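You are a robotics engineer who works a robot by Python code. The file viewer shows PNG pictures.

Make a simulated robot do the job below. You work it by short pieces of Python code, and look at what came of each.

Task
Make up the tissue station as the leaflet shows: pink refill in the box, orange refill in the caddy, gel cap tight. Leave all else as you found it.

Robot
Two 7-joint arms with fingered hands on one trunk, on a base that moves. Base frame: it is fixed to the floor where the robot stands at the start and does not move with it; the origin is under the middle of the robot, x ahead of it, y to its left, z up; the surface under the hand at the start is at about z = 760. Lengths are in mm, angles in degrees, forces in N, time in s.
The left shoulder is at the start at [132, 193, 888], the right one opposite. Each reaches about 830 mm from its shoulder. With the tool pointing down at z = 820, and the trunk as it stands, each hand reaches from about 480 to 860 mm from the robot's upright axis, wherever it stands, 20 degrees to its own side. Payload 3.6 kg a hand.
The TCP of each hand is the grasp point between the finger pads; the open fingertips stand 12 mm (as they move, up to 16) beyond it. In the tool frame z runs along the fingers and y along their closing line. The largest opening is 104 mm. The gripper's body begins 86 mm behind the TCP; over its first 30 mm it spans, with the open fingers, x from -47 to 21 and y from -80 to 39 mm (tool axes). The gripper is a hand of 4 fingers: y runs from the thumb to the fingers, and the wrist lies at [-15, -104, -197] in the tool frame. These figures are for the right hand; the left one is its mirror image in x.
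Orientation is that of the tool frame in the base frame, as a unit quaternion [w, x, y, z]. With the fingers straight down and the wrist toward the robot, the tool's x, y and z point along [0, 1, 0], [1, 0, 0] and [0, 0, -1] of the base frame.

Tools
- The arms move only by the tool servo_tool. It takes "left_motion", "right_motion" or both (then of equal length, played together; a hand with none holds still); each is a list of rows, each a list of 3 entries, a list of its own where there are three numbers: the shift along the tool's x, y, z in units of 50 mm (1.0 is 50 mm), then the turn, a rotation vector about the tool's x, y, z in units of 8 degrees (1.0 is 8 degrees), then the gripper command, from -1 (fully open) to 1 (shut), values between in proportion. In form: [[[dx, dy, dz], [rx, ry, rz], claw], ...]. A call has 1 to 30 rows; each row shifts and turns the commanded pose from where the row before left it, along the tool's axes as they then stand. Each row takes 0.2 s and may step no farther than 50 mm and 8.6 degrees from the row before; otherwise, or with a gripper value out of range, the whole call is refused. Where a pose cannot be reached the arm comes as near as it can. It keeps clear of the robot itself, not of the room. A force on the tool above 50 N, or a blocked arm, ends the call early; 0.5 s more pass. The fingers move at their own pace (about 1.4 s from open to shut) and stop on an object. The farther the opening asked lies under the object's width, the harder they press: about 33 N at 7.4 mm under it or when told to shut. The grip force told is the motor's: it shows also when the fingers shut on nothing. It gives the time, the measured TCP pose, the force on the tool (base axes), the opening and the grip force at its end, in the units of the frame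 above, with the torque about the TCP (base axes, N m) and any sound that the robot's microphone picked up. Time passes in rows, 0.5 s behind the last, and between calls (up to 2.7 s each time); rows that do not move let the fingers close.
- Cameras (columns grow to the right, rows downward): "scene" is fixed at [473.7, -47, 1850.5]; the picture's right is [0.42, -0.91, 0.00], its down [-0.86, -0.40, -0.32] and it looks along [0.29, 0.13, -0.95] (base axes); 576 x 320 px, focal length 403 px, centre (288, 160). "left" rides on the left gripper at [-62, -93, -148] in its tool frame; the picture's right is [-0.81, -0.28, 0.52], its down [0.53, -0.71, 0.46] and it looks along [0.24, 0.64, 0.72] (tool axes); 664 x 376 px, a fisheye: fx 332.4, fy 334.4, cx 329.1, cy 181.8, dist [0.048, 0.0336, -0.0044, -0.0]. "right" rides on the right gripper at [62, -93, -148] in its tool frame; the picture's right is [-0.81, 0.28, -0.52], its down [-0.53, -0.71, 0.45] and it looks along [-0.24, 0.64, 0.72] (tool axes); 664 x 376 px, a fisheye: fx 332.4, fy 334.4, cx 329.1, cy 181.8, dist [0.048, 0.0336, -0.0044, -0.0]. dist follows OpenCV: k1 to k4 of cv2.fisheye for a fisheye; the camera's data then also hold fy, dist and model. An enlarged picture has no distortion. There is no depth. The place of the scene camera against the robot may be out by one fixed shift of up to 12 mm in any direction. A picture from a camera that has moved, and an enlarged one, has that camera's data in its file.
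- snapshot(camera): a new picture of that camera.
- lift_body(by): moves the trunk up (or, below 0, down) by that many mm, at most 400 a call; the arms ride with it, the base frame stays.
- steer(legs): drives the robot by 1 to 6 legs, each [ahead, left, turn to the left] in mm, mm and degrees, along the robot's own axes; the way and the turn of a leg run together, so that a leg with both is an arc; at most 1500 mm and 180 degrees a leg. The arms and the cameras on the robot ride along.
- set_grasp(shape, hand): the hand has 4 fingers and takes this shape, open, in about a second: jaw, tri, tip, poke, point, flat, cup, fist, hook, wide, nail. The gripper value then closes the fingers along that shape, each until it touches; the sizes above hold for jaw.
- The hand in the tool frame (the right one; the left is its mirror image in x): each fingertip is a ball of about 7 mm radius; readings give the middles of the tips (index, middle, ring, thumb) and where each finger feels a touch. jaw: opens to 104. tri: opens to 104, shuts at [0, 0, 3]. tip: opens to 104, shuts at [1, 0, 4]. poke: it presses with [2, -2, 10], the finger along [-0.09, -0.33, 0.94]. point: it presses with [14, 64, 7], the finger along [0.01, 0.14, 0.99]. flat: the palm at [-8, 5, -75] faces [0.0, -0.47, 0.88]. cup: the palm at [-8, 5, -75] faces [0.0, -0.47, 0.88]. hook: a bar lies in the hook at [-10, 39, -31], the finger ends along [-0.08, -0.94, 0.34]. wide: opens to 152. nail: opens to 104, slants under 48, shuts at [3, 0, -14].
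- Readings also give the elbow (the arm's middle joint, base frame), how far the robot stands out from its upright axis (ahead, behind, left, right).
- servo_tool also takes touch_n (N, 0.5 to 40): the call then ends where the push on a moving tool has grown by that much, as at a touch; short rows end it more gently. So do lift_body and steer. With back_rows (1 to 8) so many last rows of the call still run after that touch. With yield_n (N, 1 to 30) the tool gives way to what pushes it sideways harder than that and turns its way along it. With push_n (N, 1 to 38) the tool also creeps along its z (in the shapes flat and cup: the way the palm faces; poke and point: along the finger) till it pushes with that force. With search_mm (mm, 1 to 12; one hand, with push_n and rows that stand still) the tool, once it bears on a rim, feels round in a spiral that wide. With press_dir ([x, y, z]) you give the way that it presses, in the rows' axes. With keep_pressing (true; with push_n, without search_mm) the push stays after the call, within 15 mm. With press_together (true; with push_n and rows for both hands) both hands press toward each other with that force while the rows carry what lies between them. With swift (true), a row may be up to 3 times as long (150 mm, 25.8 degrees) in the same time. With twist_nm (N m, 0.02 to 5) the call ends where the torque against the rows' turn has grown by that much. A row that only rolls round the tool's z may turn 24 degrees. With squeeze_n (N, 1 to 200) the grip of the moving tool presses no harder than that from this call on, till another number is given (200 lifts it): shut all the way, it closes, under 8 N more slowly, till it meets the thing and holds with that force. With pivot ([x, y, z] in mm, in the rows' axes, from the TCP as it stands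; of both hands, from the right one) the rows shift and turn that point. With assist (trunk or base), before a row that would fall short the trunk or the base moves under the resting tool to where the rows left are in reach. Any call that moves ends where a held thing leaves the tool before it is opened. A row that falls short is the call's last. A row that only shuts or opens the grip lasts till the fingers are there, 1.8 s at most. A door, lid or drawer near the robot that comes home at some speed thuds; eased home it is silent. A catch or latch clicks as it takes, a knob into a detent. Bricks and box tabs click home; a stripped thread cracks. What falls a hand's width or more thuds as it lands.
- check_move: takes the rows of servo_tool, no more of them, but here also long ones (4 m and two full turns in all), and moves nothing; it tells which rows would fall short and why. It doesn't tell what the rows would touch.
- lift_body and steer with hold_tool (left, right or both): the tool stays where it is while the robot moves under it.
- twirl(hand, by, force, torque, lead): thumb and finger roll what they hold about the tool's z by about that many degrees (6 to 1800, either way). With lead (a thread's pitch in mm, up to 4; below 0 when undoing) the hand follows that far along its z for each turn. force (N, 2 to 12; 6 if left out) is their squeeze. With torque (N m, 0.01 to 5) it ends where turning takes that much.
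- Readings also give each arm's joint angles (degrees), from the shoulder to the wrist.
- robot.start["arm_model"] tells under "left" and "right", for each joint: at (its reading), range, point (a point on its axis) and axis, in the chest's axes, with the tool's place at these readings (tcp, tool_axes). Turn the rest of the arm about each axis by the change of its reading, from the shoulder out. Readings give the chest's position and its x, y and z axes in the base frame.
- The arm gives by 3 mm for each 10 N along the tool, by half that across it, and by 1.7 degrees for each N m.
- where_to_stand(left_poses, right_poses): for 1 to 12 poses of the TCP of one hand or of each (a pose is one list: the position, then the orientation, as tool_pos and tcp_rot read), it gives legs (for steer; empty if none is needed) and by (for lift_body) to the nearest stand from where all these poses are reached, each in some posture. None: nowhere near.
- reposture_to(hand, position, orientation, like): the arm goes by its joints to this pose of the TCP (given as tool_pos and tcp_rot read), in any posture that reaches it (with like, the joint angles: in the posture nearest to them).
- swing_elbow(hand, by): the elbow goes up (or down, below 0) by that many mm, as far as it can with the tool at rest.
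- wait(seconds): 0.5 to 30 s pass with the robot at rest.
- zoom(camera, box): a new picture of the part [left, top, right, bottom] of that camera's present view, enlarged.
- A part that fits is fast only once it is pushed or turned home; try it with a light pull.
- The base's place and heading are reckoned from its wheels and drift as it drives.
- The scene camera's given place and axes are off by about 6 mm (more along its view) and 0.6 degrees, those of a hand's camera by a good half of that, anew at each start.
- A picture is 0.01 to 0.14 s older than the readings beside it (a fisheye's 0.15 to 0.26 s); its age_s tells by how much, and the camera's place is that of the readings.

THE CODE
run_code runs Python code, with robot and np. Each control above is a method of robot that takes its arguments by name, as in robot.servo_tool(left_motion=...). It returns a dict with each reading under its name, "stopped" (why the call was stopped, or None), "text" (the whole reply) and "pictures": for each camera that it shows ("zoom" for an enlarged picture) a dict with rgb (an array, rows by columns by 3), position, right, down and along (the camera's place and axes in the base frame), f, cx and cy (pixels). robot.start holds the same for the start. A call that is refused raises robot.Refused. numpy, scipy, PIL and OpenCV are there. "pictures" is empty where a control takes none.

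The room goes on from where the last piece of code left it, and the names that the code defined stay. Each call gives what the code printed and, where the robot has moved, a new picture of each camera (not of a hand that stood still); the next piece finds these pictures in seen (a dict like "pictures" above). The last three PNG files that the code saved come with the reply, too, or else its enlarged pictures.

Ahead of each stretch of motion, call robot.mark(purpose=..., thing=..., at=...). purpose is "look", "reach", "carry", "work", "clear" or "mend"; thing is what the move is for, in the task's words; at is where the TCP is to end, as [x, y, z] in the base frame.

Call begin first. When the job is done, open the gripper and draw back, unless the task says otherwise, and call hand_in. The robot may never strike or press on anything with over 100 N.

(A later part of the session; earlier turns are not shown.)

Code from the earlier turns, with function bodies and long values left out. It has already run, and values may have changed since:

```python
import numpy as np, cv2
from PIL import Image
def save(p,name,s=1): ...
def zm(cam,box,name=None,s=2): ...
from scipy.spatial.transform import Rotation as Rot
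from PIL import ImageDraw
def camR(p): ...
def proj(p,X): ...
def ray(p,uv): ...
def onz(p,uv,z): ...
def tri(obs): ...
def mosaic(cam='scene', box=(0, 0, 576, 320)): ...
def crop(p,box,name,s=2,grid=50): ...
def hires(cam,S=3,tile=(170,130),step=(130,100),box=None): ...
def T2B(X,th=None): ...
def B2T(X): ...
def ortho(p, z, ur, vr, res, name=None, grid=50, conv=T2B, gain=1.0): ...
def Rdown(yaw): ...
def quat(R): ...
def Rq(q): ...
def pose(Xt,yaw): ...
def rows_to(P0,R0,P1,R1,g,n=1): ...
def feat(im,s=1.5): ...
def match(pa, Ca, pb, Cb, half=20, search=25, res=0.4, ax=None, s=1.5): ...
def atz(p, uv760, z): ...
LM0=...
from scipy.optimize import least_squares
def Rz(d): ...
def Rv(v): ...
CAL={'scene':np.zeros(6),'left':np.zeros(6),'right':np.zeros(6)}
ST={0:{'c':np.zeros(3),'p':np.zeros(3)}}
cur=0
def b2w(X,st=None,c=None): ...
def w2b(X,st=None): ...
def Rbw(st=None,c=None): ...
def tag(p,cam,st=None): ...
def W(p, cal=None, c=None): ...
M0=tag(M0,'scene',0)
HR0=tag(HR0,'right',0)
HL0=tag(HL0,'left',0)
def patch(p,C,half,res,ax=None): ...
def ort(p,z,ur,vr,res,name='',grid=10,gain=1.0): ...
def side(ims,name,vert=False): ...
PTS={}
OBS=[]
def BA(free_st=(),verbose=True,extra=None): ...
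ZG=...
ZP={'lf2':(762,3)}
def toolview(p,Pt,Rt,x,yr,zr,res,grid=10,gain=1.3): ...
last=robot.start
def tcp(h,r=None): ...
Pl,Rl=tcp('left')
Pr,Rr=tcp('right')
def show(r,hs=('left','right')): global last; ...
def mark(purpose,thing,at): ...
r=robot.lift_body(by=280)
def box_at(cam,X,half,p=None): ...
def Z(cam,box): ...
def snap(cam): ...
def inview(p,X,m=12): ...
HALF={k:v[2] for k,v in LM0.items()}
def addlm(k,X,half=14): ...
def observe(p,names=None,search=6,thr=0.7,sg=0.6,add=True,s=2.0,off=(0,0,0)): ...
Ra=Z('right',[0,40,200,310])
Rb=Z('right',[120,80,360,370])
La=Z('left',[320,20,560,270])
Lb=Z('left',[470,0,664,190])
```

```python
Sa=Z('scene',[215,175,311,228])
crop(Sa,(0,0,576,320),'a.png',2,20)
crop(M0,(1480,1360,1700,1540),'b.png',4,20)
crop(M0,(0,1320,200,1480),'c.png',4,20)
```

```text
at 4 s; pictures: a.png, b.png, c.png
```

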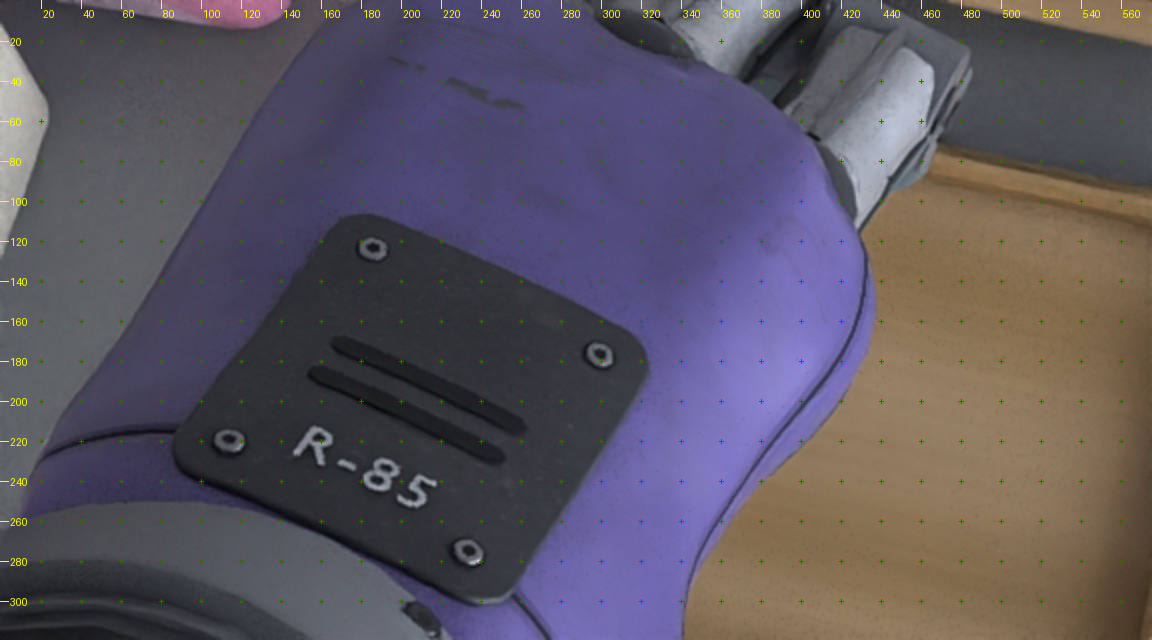

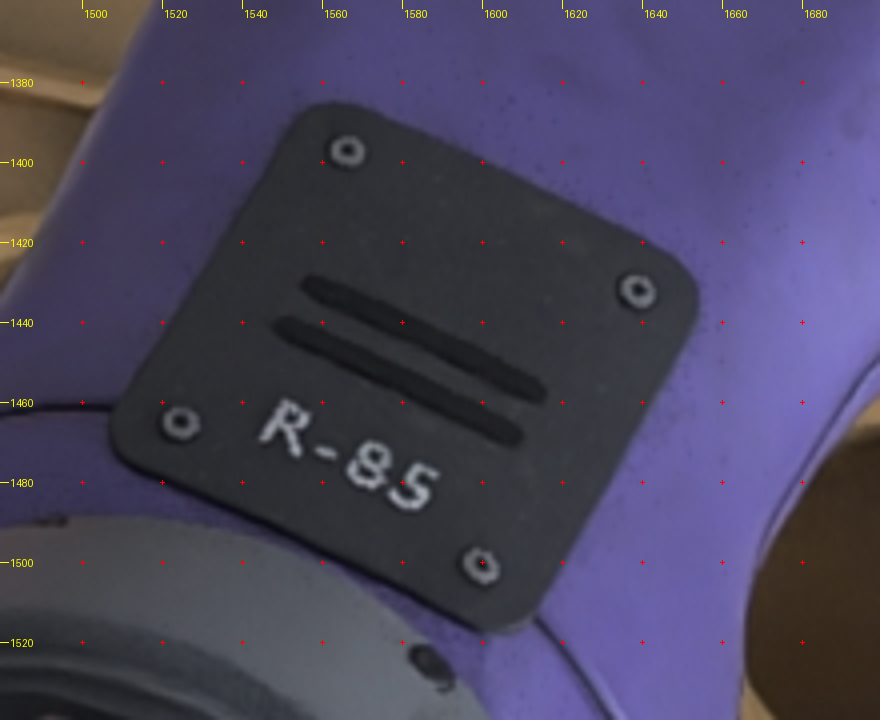

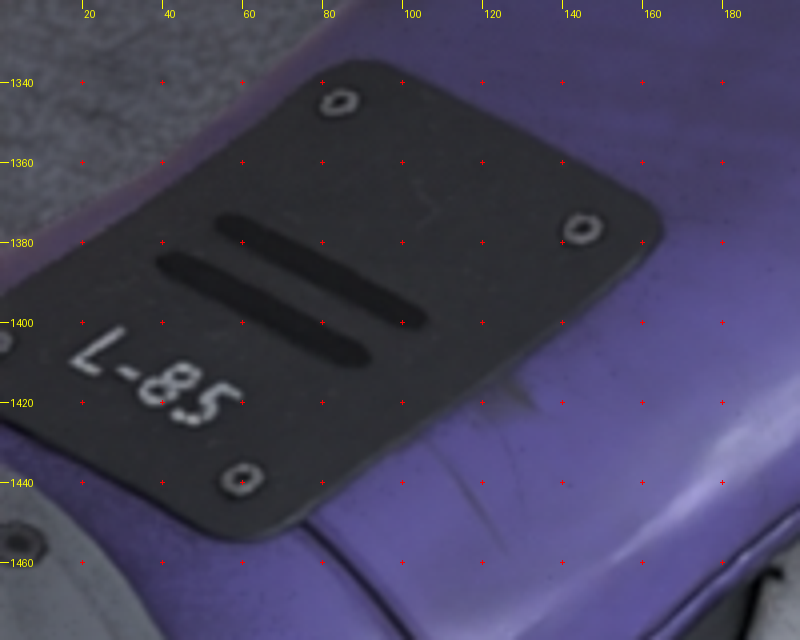

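```python
HOBS=[]  # (index, hand, P base, R base, stand, pic, uv)
HS=np.array([[0,0,-135],[-28,0,-135],[0,-27,-148],[-28,-27,-148.]])
def mir(h): return np.array([1 if h=='right' else -1,1,1.])
def addh(h,r,p,uvs,st=None):
    for i,uv in enumerate(uvs):
        if uv is not None: HOBS.append((i,h,np.array(r[h+'_tool_pos'],float),Rq(r[h+'_tcp_rot']),cur if st is None else st,p,np.array(uv,float)))
addh('right',robot.start,M0,[(1566.3,1397),(1639,1432),(1524.6,1465),(1599.8,1500.8)])
addh('left',robot.start,M0,[(144.8,1376.5),(84,1345),(60,1439),None])
addh('right',last,Sa,[(185.8,123.5),(299,176.2),(113.8,219.2),(233.5,275)])
def BA(verbose=True):
    global HS
    names=[k for k in PTS if sum(o[0]==k for o in OBS)>0];idx={k:i for i,k in enumerate(names)}
    sts=[s for s in ST if s!=0]
    x0=np.concatenate([CAL['scene'],CAL['left'],CAL['right'],HS.ravel()]+[ST[s]['c'] for s in sts]+[PTS[k] for k in names])
    pics={}
    for k,p,uv,sg in OBS:
        d=camR(p)@ray(p,uv);pics.setdefault(id(p),[p,[],[],[]]);e=pics[id(p)];e[1].append(idx[k]);e[2].append(d);e[3].append(sg)
    hd=np.array([camR(o[5])@ray(o[5],o[6]) for o in HOBS]);hi=np.array([o[0] for o in HOBS]);hm=np.array([mir(o[1]) for o in HOBS]);hP=np.array([o[2] for o in HOBS]);hR=np.array([o[3] for o in HOBS]);hst=np.array([o[4] for o in HOBS])
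    n0=30+3*len(sts)
    def un(x): return {'scene':x[:6],'left':x[6:12],'right':x[12:18]},x[18:30].reshape(4,3),{**{s:x[30+3*i:33+3*i] for i,s in enumerate(sts)},0:np.zeros(3)},x[n0:].reshape(-1,3)
    def res(x,rep=False):
        cal,hs,sc,X=un(x);out=[];rp=[]
        for p,ii,dd,sg in pics.values():
            q=W(p,cal[p['cam']],sc[p['st']]);Rc=np.array([q['right'],q['down'],q['along']])
            c=(X[ii]-q['position'])@Rc.T;e=np.cross(c,np.array(dd));out.append((e/np.array(sg)[:,None]).ravel())
            if rep: rp+=[(names[i],p['cam'],p['st'],round(float(np.linalg.norm(a)),1)) for i,a in zip(ii,e)]
        q=W(M0,cal['scene']);Rc=np.array([q['right'],q['down'],q['along']]);Xb=hP+np.einsum('nij,nj->ni',hR,hs[hi]*hm);Xw=np.zeros_like(Xb)
        for s in set(hst): Xw[hst==s]=b2w(Xb[hst==s],s,sc[s])
        e=np.cross((Xw-q['position'])@Rc.T,hd);out.append(e.ravel()/0.5)
        if rep: return rp,np.linalg.norm(e,axis=1)
        out+=[cal['scene']/[8,8,10,.5,.5,.5],cal['left']/[2,2,2.5,.3,.3,.3],cal['right']/[2,2,2.5,.3,.3,.3]]
        for s in sts: out.append(sc[s]/[20,20,2])
        for g in ZG.values():
            z=np.array([X[idx[k],2] for k in g if k in idx]);out.append((z-z.mean())/0.3)
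        for k,(z,s) in ZP.items():
            if k in idx: out.append([(X[idx[k],2]-z)/s])
        return np.concatenate(out)
    r=least_squares(res,x0,loss='soft_l1',f_scale=1.5,x_scale='jac',max_nfev=30)
    cal,hs,sc,X=un(r.x);HS=hs.copy()
    for k in CAL: CAL[k]=cal[k].copy()
    for s in sts: ST[s]['c']=sc[s].copy()
    for k,i in idx.items(): PTS[k]=X[i].copy()
    if verbose:
        print({k:[round(float(a),2) for a in v] for k,v in CAL.items()},{s:[round(float(a),2) for a in ST[s]['c']] for s in sts})
        rp,he=res(r.x,True);print('rms',np.sqrt(np.mean([a[3]**2 for a in rp])).round(2),'worst',sorted(rp,key=lambda a:-a[3])[:4],'hand',he[-16:])
OBS[:]=[o for o in OBS if o[0] not in('H3',)];del PTS['H3']
BA();print(HS)
for k in sorted(PTS): print(k,PTS[k],end='; ')
```

```text
{'scene': [-1.9, -1.39, 6.76, 0.42, -0.37, -0.35], 'left': [0.94, -0.12, -0.45, -0.24, 0.06, 0.55], 'right': [2.95, 0.46, -0.06, 0.0, -0.65, 0.09]} {}
rms 0.33 worst [('cd2', 'left', 0, 1.2), ('cd3', 'left', 0, 0.8), ('wd4', 'right', 0, 0.6), ('cd4', 'left', 0, 0.6)] hand [0.2 0.1 0.2 0.  0.1 0.  0.  0.2 0.2 0.1 0. ]
[[  -1.4   -1.8 -122.2]
 [ -25.5   -1.8 -122.3]
 [  -1.4  -26.3 -140.1]
 [ -25.1  -25.9 -136.7]]
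H1 [ 929.7 -206.3  773.7]; H2 [ 767.2 -206.5  773.7]; cd1 [707.1 122.3 845.3]; cd2 [528.9 126.6 845.2]; cd3 [534.3 300.4 845.3]; cd4 [713.9 293.1 845.3]; jar_s [ 660.2  -65.8 -153.8]; lf2 [1131.4 -225.5  761. ]; or_B [931.9 164.9 816.7]; or_sh [894.7 131.8 816.8]; pk_B [795.8 159.4 816.7]; pk_sh [760.1 125.8 816.8]; tr2 [ 732.4 -163.8  776.5]; tr3 [534.6  34.6 764.5]; tr4 [ 547.4 -353.8  776.4]; tr5 [602.7  23.8 776.4]; tr6 [ 734.5 -353.9  776.4]; tr7 [ 544.8 -175.3  776.4]; wd1 [898.4  20.3 782.4]; wd2 [ 899.2 -149.3  782.2]; wd3 [775.1  19.5 782.2]; wd4 [ 776.5 -149.8  782.2]; wl_w1 [1057.9   44.9  769. ]; wl_w2 [1082.2 -118.5  769. ];
at 4 s; pictures: none, as the robot has not moved
```

```python
OBS[:]=[o for o in OBS if o[0]!='jar_s'];PTS.pop('jar_s',None)
AM={h:{k:np.array(v,float) for k,v in robot.start['arm_model'][h].items()} for h in ('left','right')}
def rotm(a,t):
    K=np.array([[0,-a[2],a[1]],[a[2],0,-a[0]],[-a[1],a[0],0]]);return np.eye(3)+np.sin(t)*K+(1-np.cos(t))*K@K
def fk(h,q):
    m=AM[h];R=np.eye(3);t=np.zeros(3);pts=[];axs=[]
    for i in range(7):
        a=m['axis'][i]/np.linalg.norm(m['axis'][i]);p=m['point'][i];pts.append(R@p+t);axs.append(R@a)
        Ri=rotm(a,np.radians(q[i]-m['at'][i]));t=t+R@(p-Ri@p);R=R@Ri
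    return R@m['tcp']+t,R@m['tool_axes'].T,np.array(pts),np.array(axs)
def chest_now(r=None):
    r=last if r is None else r
    return b2w(r['chest position']),Rbw()@np.array(r['chest axes']).T
def chest_at(u,v,th,z=1179,x=51.7,bow=28):
    return np.array([u,v,0])+Rz(th)@[x,0,z],Rz(th)@Rv([0,bow,0])
def ik(h,P,R,ch,q0,it=60,center=0.15):
    Pc=ch[1].T@(np.asarray(P,float)-ch[0]);Rc=ch[1].T@R;q=np.array(q0,float);lo,hi=AM[h]['range'].T;mid=(lo+hi)/2;hw=(hi-lo)/2
    for k in range(it):
        p,r,pts,axs=fk(h,q);e=np.concatenate([Pc-p,200*Rot.from_matrix(Rc@r.T).as_rotvec()])
        J=np.concatenate([np.cross(axs,p-pts),200*axs],1).T*np.pi/180
        Jp=J.T@np.linalg.inv(J@J.T+0.02*np.eye(6));s=(q-mid)/hw
        dq=Jp@e+(np.eye(7)-Jp@J)@(-s**5*60*center)*(k<it-8)
        dq*=min(1,15/max(np.abs(dq).max(),1e-9));q=np.clip(q+dq,lo,hi)
    p,r,pts,axs=fk(h,q);err=np.linalg.norm(np.concatenate([Pc-p,200*Rot.from_matrix(Rc@r.T).as_rotvec()]))
    return q,err,np.minimum(q-lo,hi-q),ch[1]@pts[3]+ch[0]
QN=np.array([60,30,10,80,70,-80,0.])
def Rd(yaw,pitch=0,roll=0):  # table frame; pitch>0 tips the fingers toward tool +y
    return Rdown(yaw)@Rv([-pitch,0,0])@Rv([0,roll,0])
def test(h,P,R,ch,lab=''):
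    best=None
    for q0 in (QN,[100,0,-40,70,60,-100,40],[40,60,40,90,0,-60,-60],[40,60,40,90,90,-60,90]):
        q,err,mg,el=ik(h,P,R,ch,q0);sc=err*10-min(mg.min(),25)
        if best is None or sc<best[0]: best=(sc,q,err,mg,el)
    sc,q,err,mg,el=best
    print(f"  {lab:10s}{h[0]} err {err:5.1f} margin {mg.min():3.0f} (j{mg.argmin()+1}) q{q.round().astype(int)} elb{el.round()}")
ch=chest_now()
for h in ('left','right'):
    p,r,pts,_=fk(h,last[h+'_joint angles']);print(ch[1]@p+ch[0],tcp(h)[0],ch[1]@pts[3]+ch[0])
def two(C,yaw,half,ch,lab,dl=0,dr=0):
    test('left',np.array(C)+Rz(yaw)@[dl,half,0],Rd(yaw-90),ch,lab);test('right',np.array(C)+Rz(yaw)@[dr,-half,0],Rd(yaw+90),ch,lab)
for st in [(200,-300,0),(220,-200,-12)]:
    print(st);ch=chest_at(*st);two([610,-543,825],-11.5,89,ch,'box');two([668,-62,835],0,89,ch,'boxseat')
for st in [(200,-30,0),(220,-100,10)]:
    print(st);ch=chest_at(*st);two([621,210,825],-2,88,ch,'caddy',-67,45);two([640,-263,835],0,88,ch,'cadseat',-67,45)
```

```text
[ 463.6  384.7 1221.9] [ 463.9  384.8 1221.3] [ 190.5  474.6 1194.3]
[ 554.9  -66.5 1273.1] [ 555.8  -66.7 1273.5] [ 322.7 -227.9 1272.3]
(200, -300, 0)
  box       l err   0.0 margin  30 (j2) q[ 84   7 -71  83  75 -67 -36] elb[ 534.  -98. 1002.]
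  box       r err   0.0 margin  43 (j4) q[ 30  69 -11 101 102 -72 -71] elb[ 302. -781. 1052.]
  boxseat   l err   0.0 margin  29 (j6) q[ 64  58 -35  80 101 -86 -82] elb[ 394.  149. 1039.]
  boxseat   r err   0.0 margin  29 (j2) q[ 82   6 -65  80  68 -68 -29] elb[ 531. -499.  997.]
(220, -200, -12)
  box       l err   0.0 margin  27 (j2) q[ 80   4 -66  81  65 -67 -26] elb[577. -82. 988.]
  box       r err   0.0 margin  29 (j6) q[ 60  60 -32  80 102 -86 -86] elb[ 302. -683. 1039.]
  boxseat   l err   0.0 margin  39 (j4) q[ 29  66  -6 105  98 -75 -66] elb[ 416.  244. 1038.]
  boxseat   r err   0.0 margin  32 (j2) q[ 84   9 -71  86  77 -68 -36] elb[ 503. -480. 1005.]
(200, -30, 0)
  caddy     l err   0.0 margin  39 (j6) q[ 26  72 -10 104 106 -76 -83] elb[ 295.  458. 1067.]
  caddy     r err   0.0 margin  28 (j2) q[ 78   5 -62  82  63 -69 -28] elb[ 518. -225.  979.]
  cadseat   l err   0.0 margin  34 (j2) q[ 73  11 -66 103  57 -73 -14] elb[498. 195. 958.]
  cadseat   r err   0.0 margin  29 (j6) q[ 69  56 -38  76 100 -86 -83] elb[ 411. -470. 1039.]
(220, -100, 10)
  caddy     l err   0.0 margin  29 (j6) q[ 53  66 -32  90 105 -86 -92] elb[ 288.  391. 1053.]
  caddy     r err   0.0 margin  29 (j2) q[ 75   6 -59  85  55 -70 -18] elb[ 560. -245.  969.]
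  cadseat   l err   0.0 margin  36 (j4) q[ 75  14 -71 108  63 -72 -19] elb[476. 188. 965.]
  cadseat   r err   0.0 margin  36 (j6) q[ 39  64 -13  97  99 -79 -70] elb[ 423. -541. 1033.]
at 4 s; pictures: none, as the robot has not moved
```

```python
def allposes(ch):
    two([610,-543,825],-11.5,89,ch,'box');two([621,210,825],-2,88,ch,'caddy',-67,45);two([640,-263,835],0,88,ch,'cadseat',-67,45)
def rest(ch):
    for h,P,y,lab in [('right',[893,-494,825],0,'long'),('right',[613,-264,830],0,'longin'),('right',[580,-235,830],90,'shortin'),('right',[580,-235,930],90,'shortin'),
      ('left',[906,148,800],0,'orange'),('left',[673,-264,830],0,'orin'),('left',[1045,-42,768],8,'wlid'),('right',[1045,-42,768],8,'wlid'),('right',[640,-264,855],180,'wlid in'),('left',[640,-264,855],180,'wlid in'),
      ('left',[720,354,850],67,'y1'),('left',[720,354,850],-113,'y1'),('left',[903,343,850],64,'b2'),('left',[1086,137,850],19,'g1'),('left',[581,-335,860],0,'g in'),('left',[581,-290,970],0,'y over'),('right',[885,-657,850],-42,'g2'),
      ('left',[1015,245,840],-50,'gel'),('left',[563,-18,850],-90,'gel in'),('right',[752,-692,825],0,'jar'),('right',[563,-101,830],90,'jar in')]:
        test(h,P,Rd(y),ch,lab)
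for st in [(200,-160,0)]:
    print(st);allposes(chest_at(*st))
for st in [(300,-130,0)]:
    print(st);allposes(chest_at(*st));rest(chest_at(*st))
```

```text
(200, -160, 0)
  box       l err   0.0 margin   2 (j2) q[ 91 -21 -78  47  82 -59 -43] elb[ 524. -104. 1049.]
  box       r err   0.0 margin  28 (j6) q[ 36  69  -8  73 107 -87 -95] elb[ 315. -643. 1060.]
  caddy     l err   0.0 margin  27 (j6) q[  30   74  -10   78  112  -88 -105] elb[ 302.  332. 1081.]
  caddy     r err   0.0 margin   6 (j2) q[ 91 -17 -78  51  74 -55 -28] elb[ 532. -235. 1045.]
  cadseat   l err   0.0 margin  27 (j4) q[ 65  31 -55 117  66 -75 -24] elb[451. 173. 956.]
  cadseat   r err   0.0 margin  38 (j6) q[ 71  49 -46  91  94 -77 -63] elb[ 436. -574. 1023.]
(300, -130, 0)
  box       l err   0.0 margin   3 (j2) q[ 86 -20 -84  67  68 -58 -20] elb[ 612.  -72. 1023.]
  box       r err   0.0 margin  27 (j6) q[  -9   68   33   83  110  -88 -101] elb[ 327. -617. 1072.]
  caddy     l err   0.0 margin  27 (j6) q[ -20   64   39  101  108  -88 -101] elb[ 296.  351. 1073.]
  caddy     r err   0.0 margin  18 (j2) q[ 83  -5 -80  86  56 -61  -3] elb[ 626. -269.  998.]
  cadseat   l err   0.0 margin  10 (j4) q[ 57  29 -61 134  50 -80 -10] elb[519. 189. 925.]
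  cadseat   r err   0.0 margin  31 (j4) q[ 49  63 -31 113  96 -72 -61] elb[ 446. -595. 1035.]
  long      r err   0.0 margin  37 (j6) q[ 54  23   9  85  24 -78 -10] elb[ 522. -447.  926.]
  longin    r err  60.0 margin   0 (j4) q[ 10  22 -23 144  -7 -95  30] elb[ 303. -427.  882.]
  shortin   r err   0.0 margin   5 (j4) q[ 36  54 -33 139  71 -72 -34] elb[ 422. -567.  981.]
  shortin   r err  15.9 margin   0 (j4) q[ 58  60 -34 144  87 -75 -20] elb[ 473. -586. 1035.]
  orange    l err   0.0 margin  39 (j6) q[ 54  16   0  87  17 -76  -1] elb[525. 151. 912.]
  orin      l err   0.0 margin  10 (j2) q[  39  -13  -57  109  -30 -103   46] elb[442. -34. 880.]
  wlid      l err  13.1 margin  15 (j2) q[ 87  -8  -8  23 -13 -47  26] elb[ 649.   14. 1036.]
  wlid      r err  54.3 margin   3 (j2) q[ 89 -20 -11  17 -13 -43  23] elb[ 638. -211. 1054.]
  wlid in   r err   0.0 margin  20 (j6) q[ 104   41  -94  108  110  -95 -112] elb[ 617. -503. 1105.]
  wlid in   l err   0.0 margin  16 (j2) q[ 101   -7  -90   72  110  -94 -101] elb[ 662.   -3. 1079.]
  y1        l err   0.0 margin  30 (j4) q[ 36  81 -25 114  38 -83 101] elb[ 404.  369. 1113.]
  y1        l err   0.0 margin  10 (j6) q[  86   64  -61   49  108 -105 -129] elb[ 513.  332. 1097.]
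  b2        l err   0.0 margin  32 (j2) q[ 71   9  26  69 -32 -81  32] elb[599. 124. 966.]
  g1        l err  20.4 margin   8 (j4) q[102   7 -31  10  17 -46  23] elb[ 676.   87. 1108.]
  g in      l err   0.0 margin   1 (j2) q[ 102  -22 -104  105   44 -109  125] elb[ 636.  -80. 1086.]
  y over    l err   0.0 margin   6 (j2) q[137 -17 -97 119  74 -97 137] elb[ 645.  -58. 1259.]
  g2        r err   0.0 margin  42 (j6) q[ 62  44  -8  71  22 -73  34] elb[ 518. -538.  998.]
  gel       l err  53.2 margin  22 (j4) q[ 93  27 -18  24  61 -73 -74] elb[ 637.  197. 1077.]
  gel in    l err   0.0 margin   0 (j4) q[ 32  56 -27 144  72 -74 -32] elb[409. 313. 986.]
  jar       r err   0.0 margin  36 (j6) q[ 36  40  34  80  49 -79 -33] elb[ 426. -536.  948.]
  jar in    r err   0.0 margin   8 (j4) q[ 52  31 -58 136  50 -80 -12] elb[ 497. -462.  920.]
at 4 s; pictures: none, as the robot has not moved
```

```python
def robot_pose(r=None):
    r=last if r is None else r;x,y,t=r['robot x, y, heading'];p=b2w([x,y,0]);return np.array([p[0],p[1],t-12+ST[cur]['c'][2]])
def drive(u,v,th,**kw):
    global cur
    a=robot_pose();d=Rz(-a[2])@[u-a[0],v-a[1],0];dt=th-a[2]
    # a leg with a turn is an arc: give the way in the axes half-way round
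    if abs(dt)>0.01:
        k=np.radians(dt)/2;d=Rz(-dt/2)@d*k/np.sin(k)
    r=robot.steer(legs=[[float(d[0]),float(d[1]),float(dt)]],**kw)
    x,y,t=r['robot x, y, heading'];pw=b2w([x,y,0]);p0=Rz(-12)@[x,y,0];n=max(ST)+1
    ST[n]={'p':p0,'c':np.array([pw[0]-p0[0],pw[1]-p0[1],ST[cur]['c'][2]])};cur=n
    show(r);print('robot',robot_pose(),'chest',r['chest position'],'out',r['stands out']);return r
mark('reach','box',[610,-543,830])
r=drive(210,-200,-12)
```

```text
l P[ 675.1  183.4 1222.9] yaw -12.1 tilt 0.1 F[0.2 0.6 0.1] M[0.01, 0.01, 0.03] w 104.2 g 0.1 elb[ 402.8  273.4 1194.1] q[  31   90   48   99   93 -104    9]
r P[ 766.3 -269.3 1274.2] yaw -11.8 tilt 0.2 F[-0.3 -0.3  0.6] M[0.01, 0.03, 0.03] w 103.4 g 0.0 elb[ 534.3 -430.6 1273.3] q[ 134   -3  -48   65   48 -115   50]
t 6.7 
robot [ 214.1 -199.2  -12.1] chest [300.3, -153.7, 1178.8] out [634.0, 260.0, 577.0, 260.0]
at 7 s; pictures: scene, right, left
```

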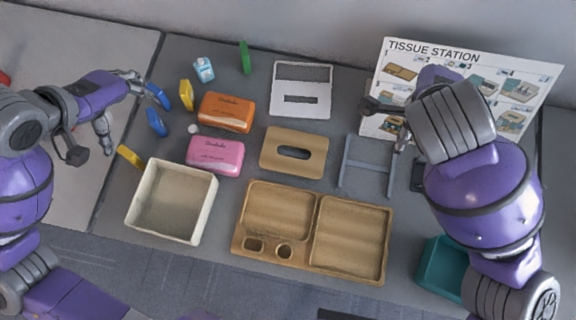

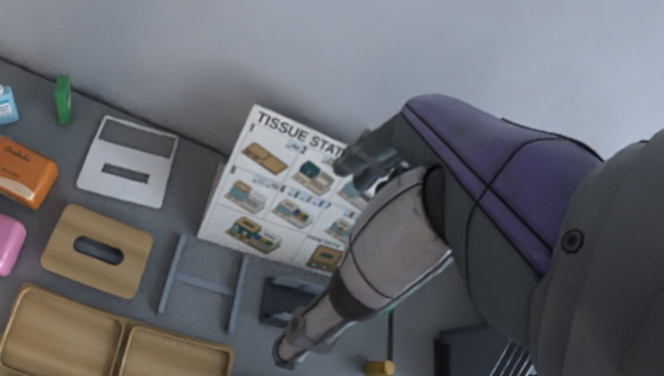

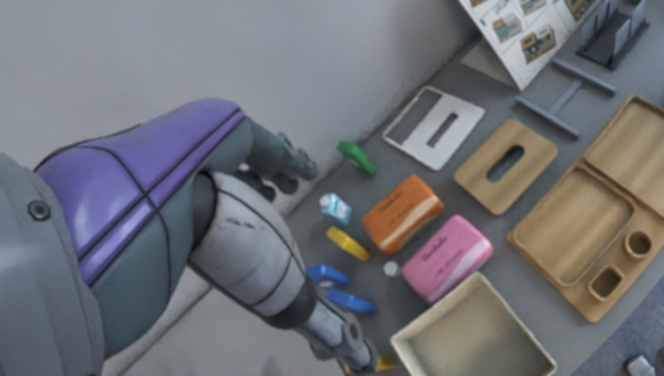

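```python
def scene_zoom(X,w=96):
    uv=proj(W(tag(robot.start['pictures']['scene'],'scene',0)),np.asarray(X,float));h=w*320/576
    x0=int(np.clip(uv[0]-w/2,0,576-w));y0=int(np.clip(uv[1]-h/2,0,320-h));return Z('scene',[x0,y0,int(x0+w),int(y0+h)])
def screws(h,p=None,search=8,add=True,thr=0.55):
    P,R=tcp(h);Xs=P+(HS*mir(h))@R.T
    if p is None: p=scene_zoom(Xs.mean(0))
    e1=Xs[1]-Xs[0];e1/=np.linalg.norm(e1);e2=(Xs[2]+Xs[3]-Xs[0]-Xs[1]);e2-=e1*(e1@e2);e2/=np.linalg.norm(e2)
    res=0.2;n=int(3/res);g=np.arange(-n,n+1)*res;rr=np.hypot(*np.meshgrid(g,g));T=np.exp(-((rr-1.0)/0.45)**2).astype(np.float32)
    cs=[]
    for X in Xs:
        b=patch(p,X,3+search,res,(e1,e2)).astype(np.float32).mean(2);cs.append(cv2.matchTemplate(b,T,cv2.TM_CCOEFF_NORMED))
    tot=sum(cv2.dilate(np.maximum(c,0),np.ones((5,5))) for c in cs);iy,ix=np.unravel_index(cv2.GaussianBlur(tot,(0,0),1.5).argmax(),tot.shape);m=(tot.shape[0]-1)/2
    uvs=[];out=[]
    for X,c in zip(Xs,cs):
        y0,x0=max(iy-5,1),max(ix-5,1);sub=c[y0:min(iy+6,c.shape[0]-1),x0:min(ix+6,c.shape[1]-1)];jy,jx=np.unravel_index(sub.argmax(),sub.shape);jy+=y0;jx+=x0
        fx=jx+0.5*(c[jy,jx-1]-c[jy,jx+1])/(c[jy,jx-1]-2*c[jy,jx]+c[jy,jx+1]-1e-9);fy=jy+0.5*(c[jy-1,jx]-c[jy+1,jx])/(c[jy-1,jx]-2*c[jy,jx]+c[jy+1,jx]-1e-9)
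        Y=X+(fx-m)*res*e1+(fy-m)*res*e2;uv=proj(W(p),Y);d=onz(W(p),uv,X[2])-X
        uvs.append(uv if c[jy,jx]>thr else None);out.append(f"{d[:2]}{c[jy,jx]:.2f}")
    print('screws',h,' '.join(out))
    if add and sum(u is not None for u in uvs)>=2: addh(h,last,p,uvs)
    return p
Ra=Z('right',[0,100,260,376]);La=Z('left',[350,70,580,320]);Lb=Z('left',[480,60,664,340])
for p in (Ra,La,Lb): observe(p,search=10,thr=0.75)
p=screws('left');save(p,'a.png',1)
BA()
```

```text
right wl_w2[ 5.2 -2.6]0.94 tr2[ 3.8 -1.5]0.89 wd1[ 4.6 -1.1]0.96 lf2[ 4.9 -2.7]0.87 H1[ 4.  -2.3]0.93 or_sh[ 4.9 -1.3]0.97 wl_w1[ 5.1 -1.8]0.92 wd2[ 4.4 -2.5]0.93 or_B[ 5.2 -1. ]0.93 H2[ 3.9 -1.9]0.89 tr6[ 3.4 -1.7]0.89 wd3[ 4.7 -1. ]0.97 wd4[ 4.3 -2.2]0.95
left wl_w2[-0.7 -0.6]0.80 tr2[ 0.8 -3. ]0.51x wd1[ 0.  -1.7]0.93 lf2[-0.7 -0.1]0.84 pk_B[ 0.  -1.9]0.92 H1[ 0.5 -1.5]0.82 tr5[-0.1 -2.8]0.95 or_sh[-0.2 -1.8]0.91 pk_sh[ 0.1 -2.1]0.92 wl_w1[-1.2 -1. ]0.87 wd2[ 0.5 -1.7]0.84 or_B[-0.5 -1.6]0.86 H2[ 0.6 -2.5]0.71x wd3[ 0.2 -1.9]0.92 wd4[ 0.3 -1.8]0.93 cd1[ 0.5 -1.4]0.66x
left tr2[ 0.7 -3.1]0.81 lf2[-0.3 -0.3]0.77 H1[ 0.9 -1.4]0.77 tr5[-0.4 -3.1]0.94 pk_sh[  0.4 -10. ]0.26x wd2[ 1.  -1.7]0.76 tr3[-0.7 -3.6]0.91 H2[ 0.8 -2.2]0.75x tr6[ 0.5 -3.2]0.74x tr7[ 0.6 -3.6]0.81 wd3[ 0.2 -1.9]0.92 wd4[ 0.5 -1.7]0.90 cd1[ 0.7 -1. ]0.67x
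screws left [-5.8  1.2]0.62 [ 16.3 -20.6]0.38 [-5.4  0.9]0.71 [-5.2 -0.1]-0.05
{'scene': [-1.48, 0.84, 4.6, 0.41, -0.33, -0.21], 'left': [1.38, -1.89, 0.52, -0.05, 0.07, 0.95], 'right': [4.43, 1.73, -1.83, -0.12, -0.62, 0.16]} {1: [-3.52, 0.14, 0.1]}
rms 0.78 worst [('cd2', 'left', 0, 3.5), ('cd4', 'left', 0, 2.2), ('tr3', 'left', 0, 1.8), ('cd3', 'left', 0, 1.7)] hand [0.1 0.1 0.  0.  0.3 0.1 0.2 0.1 0.  0.1 0.  0.4 0.2]
at 7 s; pictures: a.png
```

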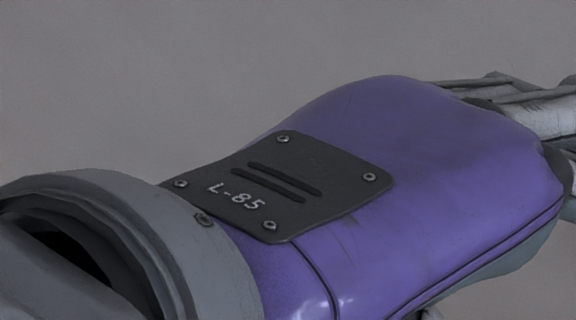

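```python
def refine_ring(p,uv,r=6):
    g=np.asarray(p['rgb']).astype(float).mean(2);x,y=uv
    for _ in range(4):
        X,Y=np.meshgrid(np.arange(int(x)-r-2,int(x)+r+3),np.arange(int(y)-r-2,int(y)+r+3));v=g[Y,X];m=np.hypot(X-x,Y-y)<r+1
        w=np.maximum(v-np.median(g[int(y)-14:int(y)+15,int(x)-14:int(x)+15])-8,0)*m;w=np.minimum(w,25);x,y=(w*X).sum()/w.sum(),(w*Y).sum()/w.sum()
    return (x,y)
HOBS[:]=[o for o in HOBS if o[5] is not p]
uvs=[refine_ring(p,u) for u in [(369,177),(283,138),(270,225),(181,184)]];print(np.array(uvs));addh('left',last,p,uvs)
from scipy.sparse import lil_matrix
def BA(verbose=True):
    global HS,VN
    names=[k for k in PTS if sum(o[0]==k for o in OBS)>0];idx={k:i for i,k in enumerate(names)}
    sts=[s for s in ST if s!=0 and (any(o[1]['st']==s and o[1]['cam']!='scene' for o in OBS) or any(o[4]==s for o in HOBS))]
    pics={};views={}
    for k,p,uv,sg in OBS:
        d=camR(p)@ray(p,uv);key=(p['cam'],)+tuple(np.round(p['position'],1))
        if p['cam']!='scene': views.setdefault(key,len(views))
        pics.setdefault(key,[p,[],[],[]]);e=pics[key];e[1].append(idx[k]);e[2].append(d);e[3].append(sg)
    for e in pics.values(): e[0]={k:v for k,v in e[0].items() if k!='rgb'};e[2]=np.array(e[2]);e[3]=np.array(e[3])
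    x0=np.concatenate([CAL['scene'],CAL['left'],CAL['right'],HS.ravel()]+[ST[s]['c'] for s in sts]+[np.zeros(3*len(views))]+[PTS[k] for k in names])
    hd=np.array([camR(o[5])@ray(o[5],o[6]) for o in HOBS]);hi=np.array([o[0] for o in HOBS]);hm=np.array([mir(o[1]) for o in HOBS]);hP=np.array([o[2] for o in HOBS]);hR=np.array([o[3] for o in HOBS]);hst=np.array([o[4] for o in HOBS])
    n1=30+3*len(sts);n0=n1+3*len(views)
    def un(x): return {'scene':x[:6],'left':x[6:12],'right':x[12:18]},x[18:30].reshape(4,3),{**{s:ST[s]['c'] for s in ST},**{s:x[30+3*i:33+3*i] for i,s in enumerate(sts)}},x[n1:n0].reshape(-1,3),x[n0:].reshape(-1,3)
    def res(x,rep=False):
        cal,hs,sc,vn,X=un(x);out=[];rp=[]
        for key,(p,ii,dd,sg) in pics.items():
            cc=cal[p['cam']].copy()
            if key in views: cc[3:]+=vn[views[key]]
            q=W(p,cc,sc[p['st']]);Rc=np.array([q['right'],q['down'],q['along']])
            c=(X[ii]-q['position'])@Rc.T;e=np.cross(c,dd);out.append((e/sg[:,None]).ravel())
            if rep: rp+=[(names[i],p['cam'],p['st'],round(float(np.linalg.norm(a)),1)) for i,a in zip(ii,e)]
        q=W(M0,cal['scene']);Rc=np.array([q['right'],q['down'],q['along']]);Xb=hP+np.einsum('nij,nj->ni',hR,hs[hi]*hm);Xw=np.zeros_like(Xb)
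        for s in set(hst): Xw[hst==s]=b2w(Xb[hst==s],s,sc[s])
        e=np.cross((Xw-q['position'])@Rc.T,hd);out.append(e.ravel()/0.8)
        if rep: return rp,np.linalg.norm(e,axis=1)
        out+=[cal['scene']/[8,8,10,.5,.5,.5],cal['left']/[2,2,2.5,.3,.3,.3],cal['right']/[2,2,2.5,.3,.3,.3],vn.ravel()/0.12]
        for s in sts: out.append(sc[s]/[20,20,2])
        for g in ZG.values():
            z=np.array([X[idx[k],2] for k in g if k in idx]);out.append((z-z.mean())/0.3)
        for k,(z,s) in ZP.items():
            if k in idx: out.append([(X[idx[k],2]-z)/s])
        return np.concatenate(out)
    r=least_squares(res,x0,loss='soft_l1',f_scale=1.5,x_scale='jac',max_nfev=25)
    cal,hs,sc,vn,X=un(r.x);HS=hs.copy();VN=vn
    for k in CAL: CAL[k]=cal[k].copy()
    for s in sts: ST[s]['c']=sc[s].copy()
    for k,i in idx.items(): PTS[k]=X[i].copy()
    if verbose:
        print({k:[round(float(a),2) for a in v] for k,v in CAL.items()},{s:[round(float(a),2) for a in ST[s]['c']] for s in sts[-3:]})
        rp,he=res(r.x,True);print('rms',np.sqrt(np.mean([a[3]**2 for a in rp])).round(2),'worst',sorted(rp,key=lambda a:-a[3])[:4],'hand',he[-16:],'view noise',np.abs(vn).max(1).round(2).tolist()[-8:])
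OBS[:]=[o for o in OBS if o[1] is not HL0]
BA();observe(HL0,thr=0.6,search=8);BA();print(HS)
for k in sorted(PTS): print(k,PTS[k],end='; ')
```

```text
[[369.2 176.4]
 [283.1 138.7]
 [269.8 224.5]
 [181.3 183.2]]
{'scene': [-2.74, 0.38, 5.47, 0.42, -0.23, -0.28], 'left': [0.78, 0.12, 1.05, 0.0, 0.17, 0.57], 'right': [2.27, 0.21, -1.12, -0.15, -0.38, -0.05]} {1: [-3.91, 1.36, 0.05]}
rms 0.23 worst [('wd2', 'right', 0, 0.7), ('wd3', 'right', 0, 0.6), ('wd1', 'left', 0, 0.5), ('cd4', 'left', 0, 0.5)] hand [0.2 0.3 0.3 0.3 0.4 0.4 0.3 0.3 0.3 0.3 0.3 0.3 0.3 0.3 0. ] view noise [0.07, 0.06, 0.13, 0.05, 0.13]
left pk_B[ 1.9 -0.2]0.78 cd2[1.8 2.1]0.48x tr5[ 3.3 -1.8]0.58x pk_sh[1.9 4.8]0.42x cd4[ 1.8 -0.1]0.97 cd3[2.2 0.7]0.59x tr3[-0.5  4.8]0.64
{'scene': [-2.27, 0.56, 5.25, 0.44, -0.23, -0.26], 'left': [0.86, 0.16, 1.08, 0.02, 0.21, 0.57], 'right': [2.56, 0.28, -0.99, -0.14, -0.37, -0.02]} {1: [-3.82, 1.47, 0.03]}
rms 0.24 worst [('tr3', 'left', 1, 0.8), ('wd2', 'right', 0, 0.7), ('wd3', 'right', 0, 0.6), ('wd1', 'left', 0, 0.5)] hand [0.2 0.2 0.3 0.3 0.4 0.4 0.3 0.3 0.3 0.3 0.3 0.4 0.4 0.3 0. ] view noise [0.06, 0.06, 0.11, 0.05, 0.15, 0.09]
[[  -2.2   -2.5 -118. ]
 [ -26.6   -2.6 -117.9]
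 [  -2.2  -27.3 -136.3]
 [ -26.5  -27.2 -135.9]]
H1 [ 928.2 -209.3  774.8]; H2 [ 765.7 -209.2  774.8]; cd1 [706.2 120.  845.8]; cd2 [528.1 124.6 845.8]; cd3 [533.6 298.4 845.8]; cd4 [713.2 290.7 845.8]; lf2 [1130.3 -229.2  761.7]; or_B [931.3 162.2 816.4]; or_sh [894.1 129.2 816.5]; pk_B [795.3 157.  816.5]; pk_sh [759.4 123.6 816.5]; tr2 [ 730.7 -166.2  778.3]; tr3 [533.6  32.6 765.1]; tr4 [ 545.3 -355.9  778.2]; tr5 [601.4  21.6 778.2]; tr6 [ 732.4 -356.3  778.2]; tr7 [ 543.3 -177.3  778.2]; wd1 [897.4  17.6 782.6]; wd2 [ 898.3 -152.3  782.5]; wd3 [774.2  17.1 782.3]; wd4 [ 775.3 -152.4  782.4]; wl_w1 [1057.2   41.7  768.8]; wl_w2 [1081.6 -122.   768.8];
at 7 s; pictures: none, as the robot has not moved
```

```python
def rrect(c,yaw,Lu,Lv,r,z):
    pts=[]
    for su,sv,a0 in ((1,1,0),(-1,1,90),(-1,-1,180),(1,-1,270)):
        for a in np.radians(np.linspace(a0,a0+90,7)): pts.append([su*(Lu/2-r)+r*np.cos(a),sv*(Lv/2-r)+r*np.sin(a),0])
    pts.append(pts[0]);return np.array(pts)@Rz(yaw).T+[c[0],c[1],z]
def circ(c,r,z): return rrect(c,0,2*r,2*r,r,z)
def ort(p,z,ur,vr,res,name='',grid=10,gain=1.0,polys=()):
    q=W(p);I=ortho(q,z,ur,vr,res,'',grid,None,gain);d=ImageDraw.Draw(I);o=q['position']
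    cols=[(0,255,0),(255,0,255),(0,255,255),(255,128,0),(255,255,255)]
    for i,L in enumerate(polys):
        L=np.asarray(L,float);Y=o+(L-o)*((z-o[2])/(L[:,2]-o[2]))[:,None]
        xy=[((vr[1]-y[1])/res,(ur[1]-y[0])/res) for y in Y]
        for a,b in zip(xy[:-1],xy[1:]):
            n=max(int(np.hypot(b[0]-a[0],b[1]-a[1])/5),1)
            for k in range(n): x,y=a[0]+(b[0]-a[0])*k/n,a[1]+(b[1]-a[1])*k/n;d.point([(round(x),round(y)),(round(x+(b[0]-a[0])/n/5),round(y+(b[1]-a[1])/n/5))],fill=cols[i%5])
    if name: I.save(name)
    return I
def prof(p,A,B,half=5,res=0.1,n=40,ch=None):
    # mean profile across the segment A-B (offsets to the left of A->B, in the horizontal plane)
    A,B=np.array(A,float),np.array(B,float);d=(B-A)/np.linalg.norm(B-A);nn=np.array([-d[1],d[0],0]);s=np.arange(-half,half+1e-6,res)
    X=A+(B-A)*np.linspace(0,1,n)[:,None,None]+s[None,:,None]*nn;uv=proj(W(p),X).astype(np.float32)
    im=cv2.remap(np.asarray(p['rgb']).astype(np.float32),uv[...,0],uv[...,1],cv2.INTER_CUBIC).mean(0)
    return s,(im.mean(1) if ch is None else im@np.array(ch,float)),nn
def edges(p,A,B,half=5,k=3,ch=None):
    s,v,nn=prof(p,A,B,half,ch=ch);g=np.gradient(cv2.GaussianBlur(v.reshape(-1,1),(0,0),2).ravel())*10;a=np.abs(g)
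    ii=[i for i in range(1,len(s)-1) if a[i]>=a[i-1] and a[i]>a[i+1]];ii=sorted(sorted(ii,key=lambda i:-a[i])[:k])
    return [(round(float(s[i]),1),int(g[i])) for i in ii]
def rectedges(p,c,yaw,Lu,Lv,z,half=5,f=(0.15,0.38),k=3,ch=None,sides='FLNR'):
    # edges across each side, offsets outward; two spots a side
    M=Rz(yaw);C=np.array([c[0],c[1],z])
    for nm,n,L,Wd in (('F',[1,0,0],Lu,Lv),('L',[0,1,0],Lv,Lu),('N',[-1,0,0],Lu,Lv),('R',[0,-1,0],Lv,Lu)):
        if nm not in sides: continue
        n=M@n;t=np.array([n[1],-n[0],0]);m=C+n*L/2
        print(' ',nm,'ccw end',edges(p,m-t*Wd*f[1],m-t*Wd*f[0],half,k,ch),'cw end',edges(p,m+t*Wd*f[0],m+t*Wd*f[1],half,k,ch))
BOX=dict(c=[610.5,-541],yaw=-11.5)
rectedges(M0,BOX['c'],BOX['yaw'],132,180,845)
ort(M0,845,(515,705),(-660,-405),0.22,'a.png',10,1.2,[rrect(BOX['c'],BOX['yaw'],132,180,15,845),rrect(BOX['c'],BOX['yaw'],132,180,15,760)])
```

```text
F ccw end [(-3.1, 23), (-1.9, 15), (-0.2, -7)] cw end [(-3.8, 26), (-2.5, 18), (-0.2, 8)]
  L ccw end [(-4.4, -22), (-3.6, 3), (-2.7, -69)] cw end [(-4.7, -19), (-4.0, 1), (-3.0, -66)]
  N ccw end [(-3.7, 79), (-1.3, -22), (-0.2, -2)] cw end [(-4.1, 52), (-1.8, -28), (3.7, -1)]
  R ccw end [(-0.1, 20), (1.3, 64), (3.3, 42)] cw end [(-0.4, 21), (1.0, 66), (2.9, 36)]
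at 7 s; pictures: a.png
```

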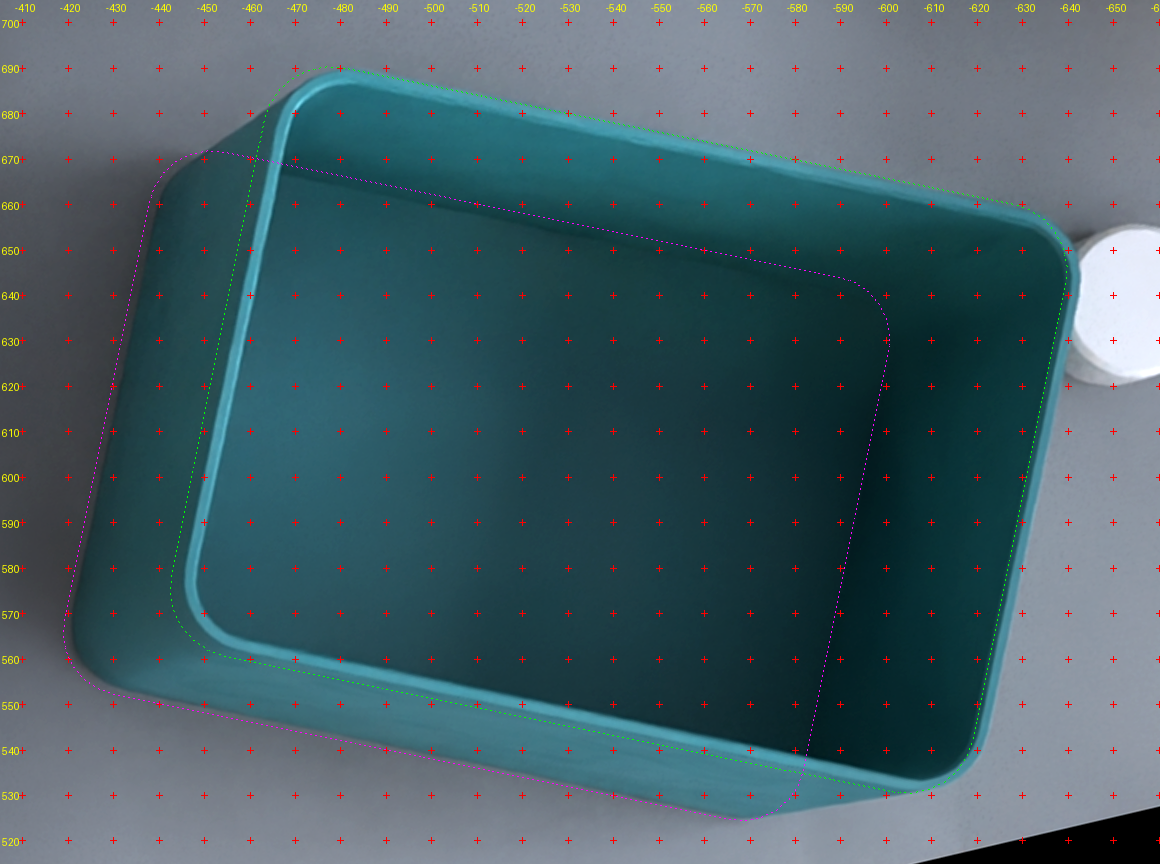

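```python
from scipy.spatial.transform import Slerp
G={'left':-1.0,'right':-1.0}
def gw(w,mx=104.): return float(np.clip(1-2*w/mx,-1,1))
def plan(wps,smooth=2.0,rot=7.5,start=None):
    # wps: list of dicts {'left':(P,R,g),'right':(P,R,g),'v':mm a row}; None keeps the value
    hs=[h for h in ('left','right') if any(h in w for w in wps)];K={}
    for h in hs:
        P,R=tcp(h) if not(start and h in start) else start[h];K[h]=[(np.array(P,float),R,G[h])]
        for w in wps:
            a=w.get(h,(None,None,None));b=K[h][-1]
            K[h].append((b[0] if a[0] is None else np.array(a[0],float),b[1] if a[1] is None else a[1],b[2] if len(a)<3 or a[2] is None else a[2]))
    T=[0]
    for i,w in enumerate(wps):
        d=max(max(np.linalg.norm(K[h][i+1][0]-K[h][i][0])/w.get('v',44),np.degrees(Rot.from_matrix(K[h][i][1].T@K[h][i+1][1]).magnitude())/w.get('rot',rot)) for h in hs)
        T.append(T[-1]+max(d,w.get('n',0),1e-3))
    T=np.array(T);n=max(int(np.ceil(T[-1]+smooth-1e-6)),1);out={}
    for h in hs:
        sl=Slerp(T,Rot.from_matrix([k[1] for k in K[h]]));Ps=np.array([k[0] for k in K[h]]);gs=np.array([k[2] for k in K[h]]);seq=[]
        for j in range(1,n+1):
            t=np.clip(j/n*(T[-1]+smooth)-np.linspace(0,smooth,9),0,T[-1])
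            seq.append((np.array([np.interp(t,T,Ps[:,a]).mean() for a in range(3)]),sl(t).mean().as_matrix(),float(np.interp(t,T,gs).mean())))
        out[h]=[K[h][0]]+seq
    return out
def torows(seq):
    return [[(a[1].T@(b[0]-a[0])/50).tolist(),(np.degrees(Rot.from_matrix(a[1].T@b[1]).as_rotvec())/8).tolist(),float(np.clip(b[2],-1,1))] for a,b in zip(seq[:-1],seq[1:])]
def chk(pl):
    rows={h+'_motion':torows(s) for h,s in pl.items()};n=len(next(iter(rows.values())))
    if n>30:
        ii=np.unique(np.linspace(0,n,31).round().astype(int));rows={h+'_motion':torows([s[i] for i in ii]) for h,s in pl.items()}
    t=robot.check_move(**rows)['text'];print(n,'rows:',' | '.join(l for l in t.split('\n') if 'fingertips' not in l));return 'every row is in reach' in t
def run(pl,hold=0,check=True,**kw):
    if check and not chk(pl): print('NOT RUN');return None
    rows={h:torows(s)+[[[0,0,0],[0,0,0],s[-1][2]]]*hold for h,s in pl.items()};n=len(next(iter(rows.values())));k=int(np.ceil(n/30));m=int(np.ceil(n/k))
    for i in range(0,n,m):
        r=robot.servo_tool(**{h+'_motion':rows[h][i:i+m] for h in rows},**kw)
        if r['stopped']: break
    for h in rows: G[h]=rows[h][-1][2]
    show(r,list(rows))
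    for h,s in pl.items():
        P,R=tcp(h);print('  off',h[0],P-s[-1][0],[round(float(a),2) for a in np.degrees(Rot.from_matrix(R@s[-1][1].T).as_rotvec())])
    return r
def pair(c,yaw,z,half,dl=0,dr=0,g=None,**kw):
    C=np.array([c[0],c[1],z],float)
    return dict(left=(C+Rz(yaw)@[dl,half,0],Rd(yaw-90),g),right=(C+Rz(yaw)@[dr,-half,0],Rd(yaw+90),g),**kw)
BOX=dict(c=[610,-542.3],yaw=-11.65)
w=pair(BOX['c'],BOX['yaw'],905,88.5,0,0,gw(44))
pl=plan([dict(left=([640,-300,1010],Rd(-80),gw(70)),right=([650,-590,1020],Rd(55),gw(70))),w]);chk(pl)
def simulate(pl,ch=None):
    ch=chest_now() if ch is None else ch
    for h,s in pl.items():
        q=np.array(last[h+'_joint angles']);mm=99;ez=9999
        for P,R,g in s[1:]:
            q,err,mg,el=ik(h,P,R,ch,q,16,0.05);mm=min(mm,mg.min() if err<1 else -err);ez=min(ez,el[2])
        print(h,'least margin',round(mm),'lowest elbow',round(ez),'end',q.round())
simulate(pl)
```

```text
19 rows: left hand would fall short: row 15, 16, 17, 18, 19 (row 15: joint 2 at its end (1 is at the shoulder); short by 21.0 mm and 2.0 degrees; another posture of the arm reaches the last pose; with assist the robot looks for a place from which the rows are in reach)
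left least margin -194 lowest elbow 1147 end [-66. 147.  85.  94.  92. -47. -12.]
right least margin 2 lowest elbow 1105 end [ 84.  68. -56.  84. 114. -84. -81.]
at 7 s; pictures: scene
```

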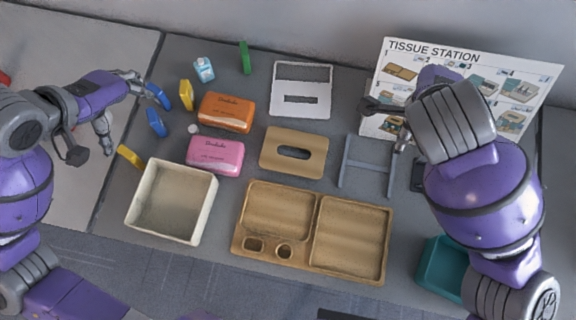

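```python
for a in ([690,60,1030],[720,0,1000],[700,120,1000]):
    pl=plan([dict(left=(a,Rd(-30),gw(90)),right=([700,-450,1130],Rd(15),gw(90))),dict(left=([660,-330,965],Rd(-85),gw(60)),right=([630,-610,980],Rd(65),gw(60))),w]);chk(pl);simulate(pl)
```

```text
20 rows: left hand would fall short: row 16, 17, 18, 19, 20 (row 16: joint 2 at its end (1 is at the shoulder); short by 11.0 mm and 1.0 degrees; another posture of the arm reaches the last pose; with assist the robot looks for a place from which the rows are in reach)
left least margin -194 lowest elbow 1109 end [-66. 147.  85.  94.  92. -47. -12.]
right least margin 2 lowest elbow 1106 end [ 84.  68. -56.  84. 114. -84. -81.]
20 rows: left hand would fall short: row 16, 17, 18, 19, 20 (row 16: joint 2 at its end (1 is at the shoulder); short by 12.0 mm and 2.0 degrees; another posture of the arm reaches the last pose; with assist the robot looks for a place from which the rows are in reach)
left least margin -194 lowest elbow 1147 end [-66. 147.  85.  94.  92. -47. -12.]
right least margin 2 lowest elbow 1108 end [ 85.  68. -57.  84. 115. -83. -81.]
22 rows: every row is in reach
left least margin -194 lowest elbow 1073 end [-66. 147.  85.  94.  92. -47. -12.]
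right least margin 2 lowest elbow 1106 end [ 84.  68. -57.  84. 115. -84. -81.]
at 7 s; pictures: scene
```

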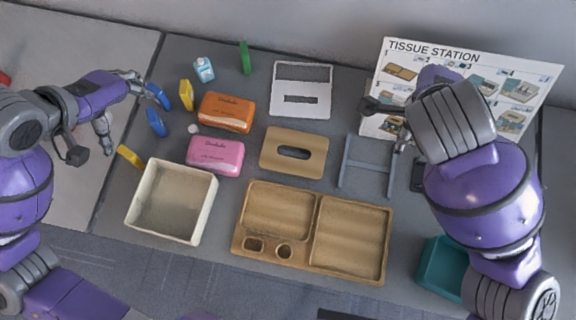

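```python
def jpath(h,q1):
    q0=np.array(last[h+'_joint angles']);ch=chest_now()
    for s in np.linspace(0,1,7):
        p,r,pts,_=fk(h,q0+(np.array(q1)-q0)*s);print((ch[1]@p+ch[0]).round(),'elb',(ch[1]@pts[3]+ch[0]).round(),end=';')
    print()
def repost(h,P,R,like):
    r=robot.reposture_to(hand=h,position=[float(a) for a in w2b(P)],orientation=quat(Rbw().T@R),like=[float(a) for a in like]);show(r,[h]);return r
ql,err,mg,el=ik('left',w['left'][0],w['left'][1],chest_now(),[84,7,-71,83,75,-67,-36]);print(ql,err,el);jpath('left',ql)
mark('reach','box',w['right'][0])
pl=plan([dict(right=([660,-560,1020],Rd(50),gw(70))),dict(right=w['right'])])
r=run(pl)
```

```text
[ 96.1   7.3 -73.1  84.2  78.4 -65.6 -19.7] 1.2422185295910506e-13 [ 604.7  -76.1 1060.2]
[ 671.  185. 1223.] elb [ 398.  275. 1195.];[ 713.  169. 1114.] elb [ 417.  265. 1119.];[ 753.   85. 1019.] elb [ 456.  229. 1055.];[774. -53. 957.] elb [ 506.  169. 1015.];[ 758. -211.  930.] elb [ 554.   93. 1005.];[ 703. -354.  921.] elb [ 590.    8. 1022.];[ 628. -456.  905.] elb [ 605.  -76. 1060.];
15 rows: every row is in reach
r P[ 589.6 -626.9  904.1] yaw 78.1 tilt 0.4 F[-0.  -0.1  0.1] M[-0.03, 0.02, 0.01] w 40.2 g 0.0 elb[ 297.6 -700.4 1094.5] q[ 78  67 -47  84 111 -86 -79]
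t 10.1 right joints allow a turn about the tool's z of: [220.0, -110.0]
  off r [-2.5  2.1 -0.9] [0.29, 0.29, -0.2]
at 10 s; pictures: scene, right
```

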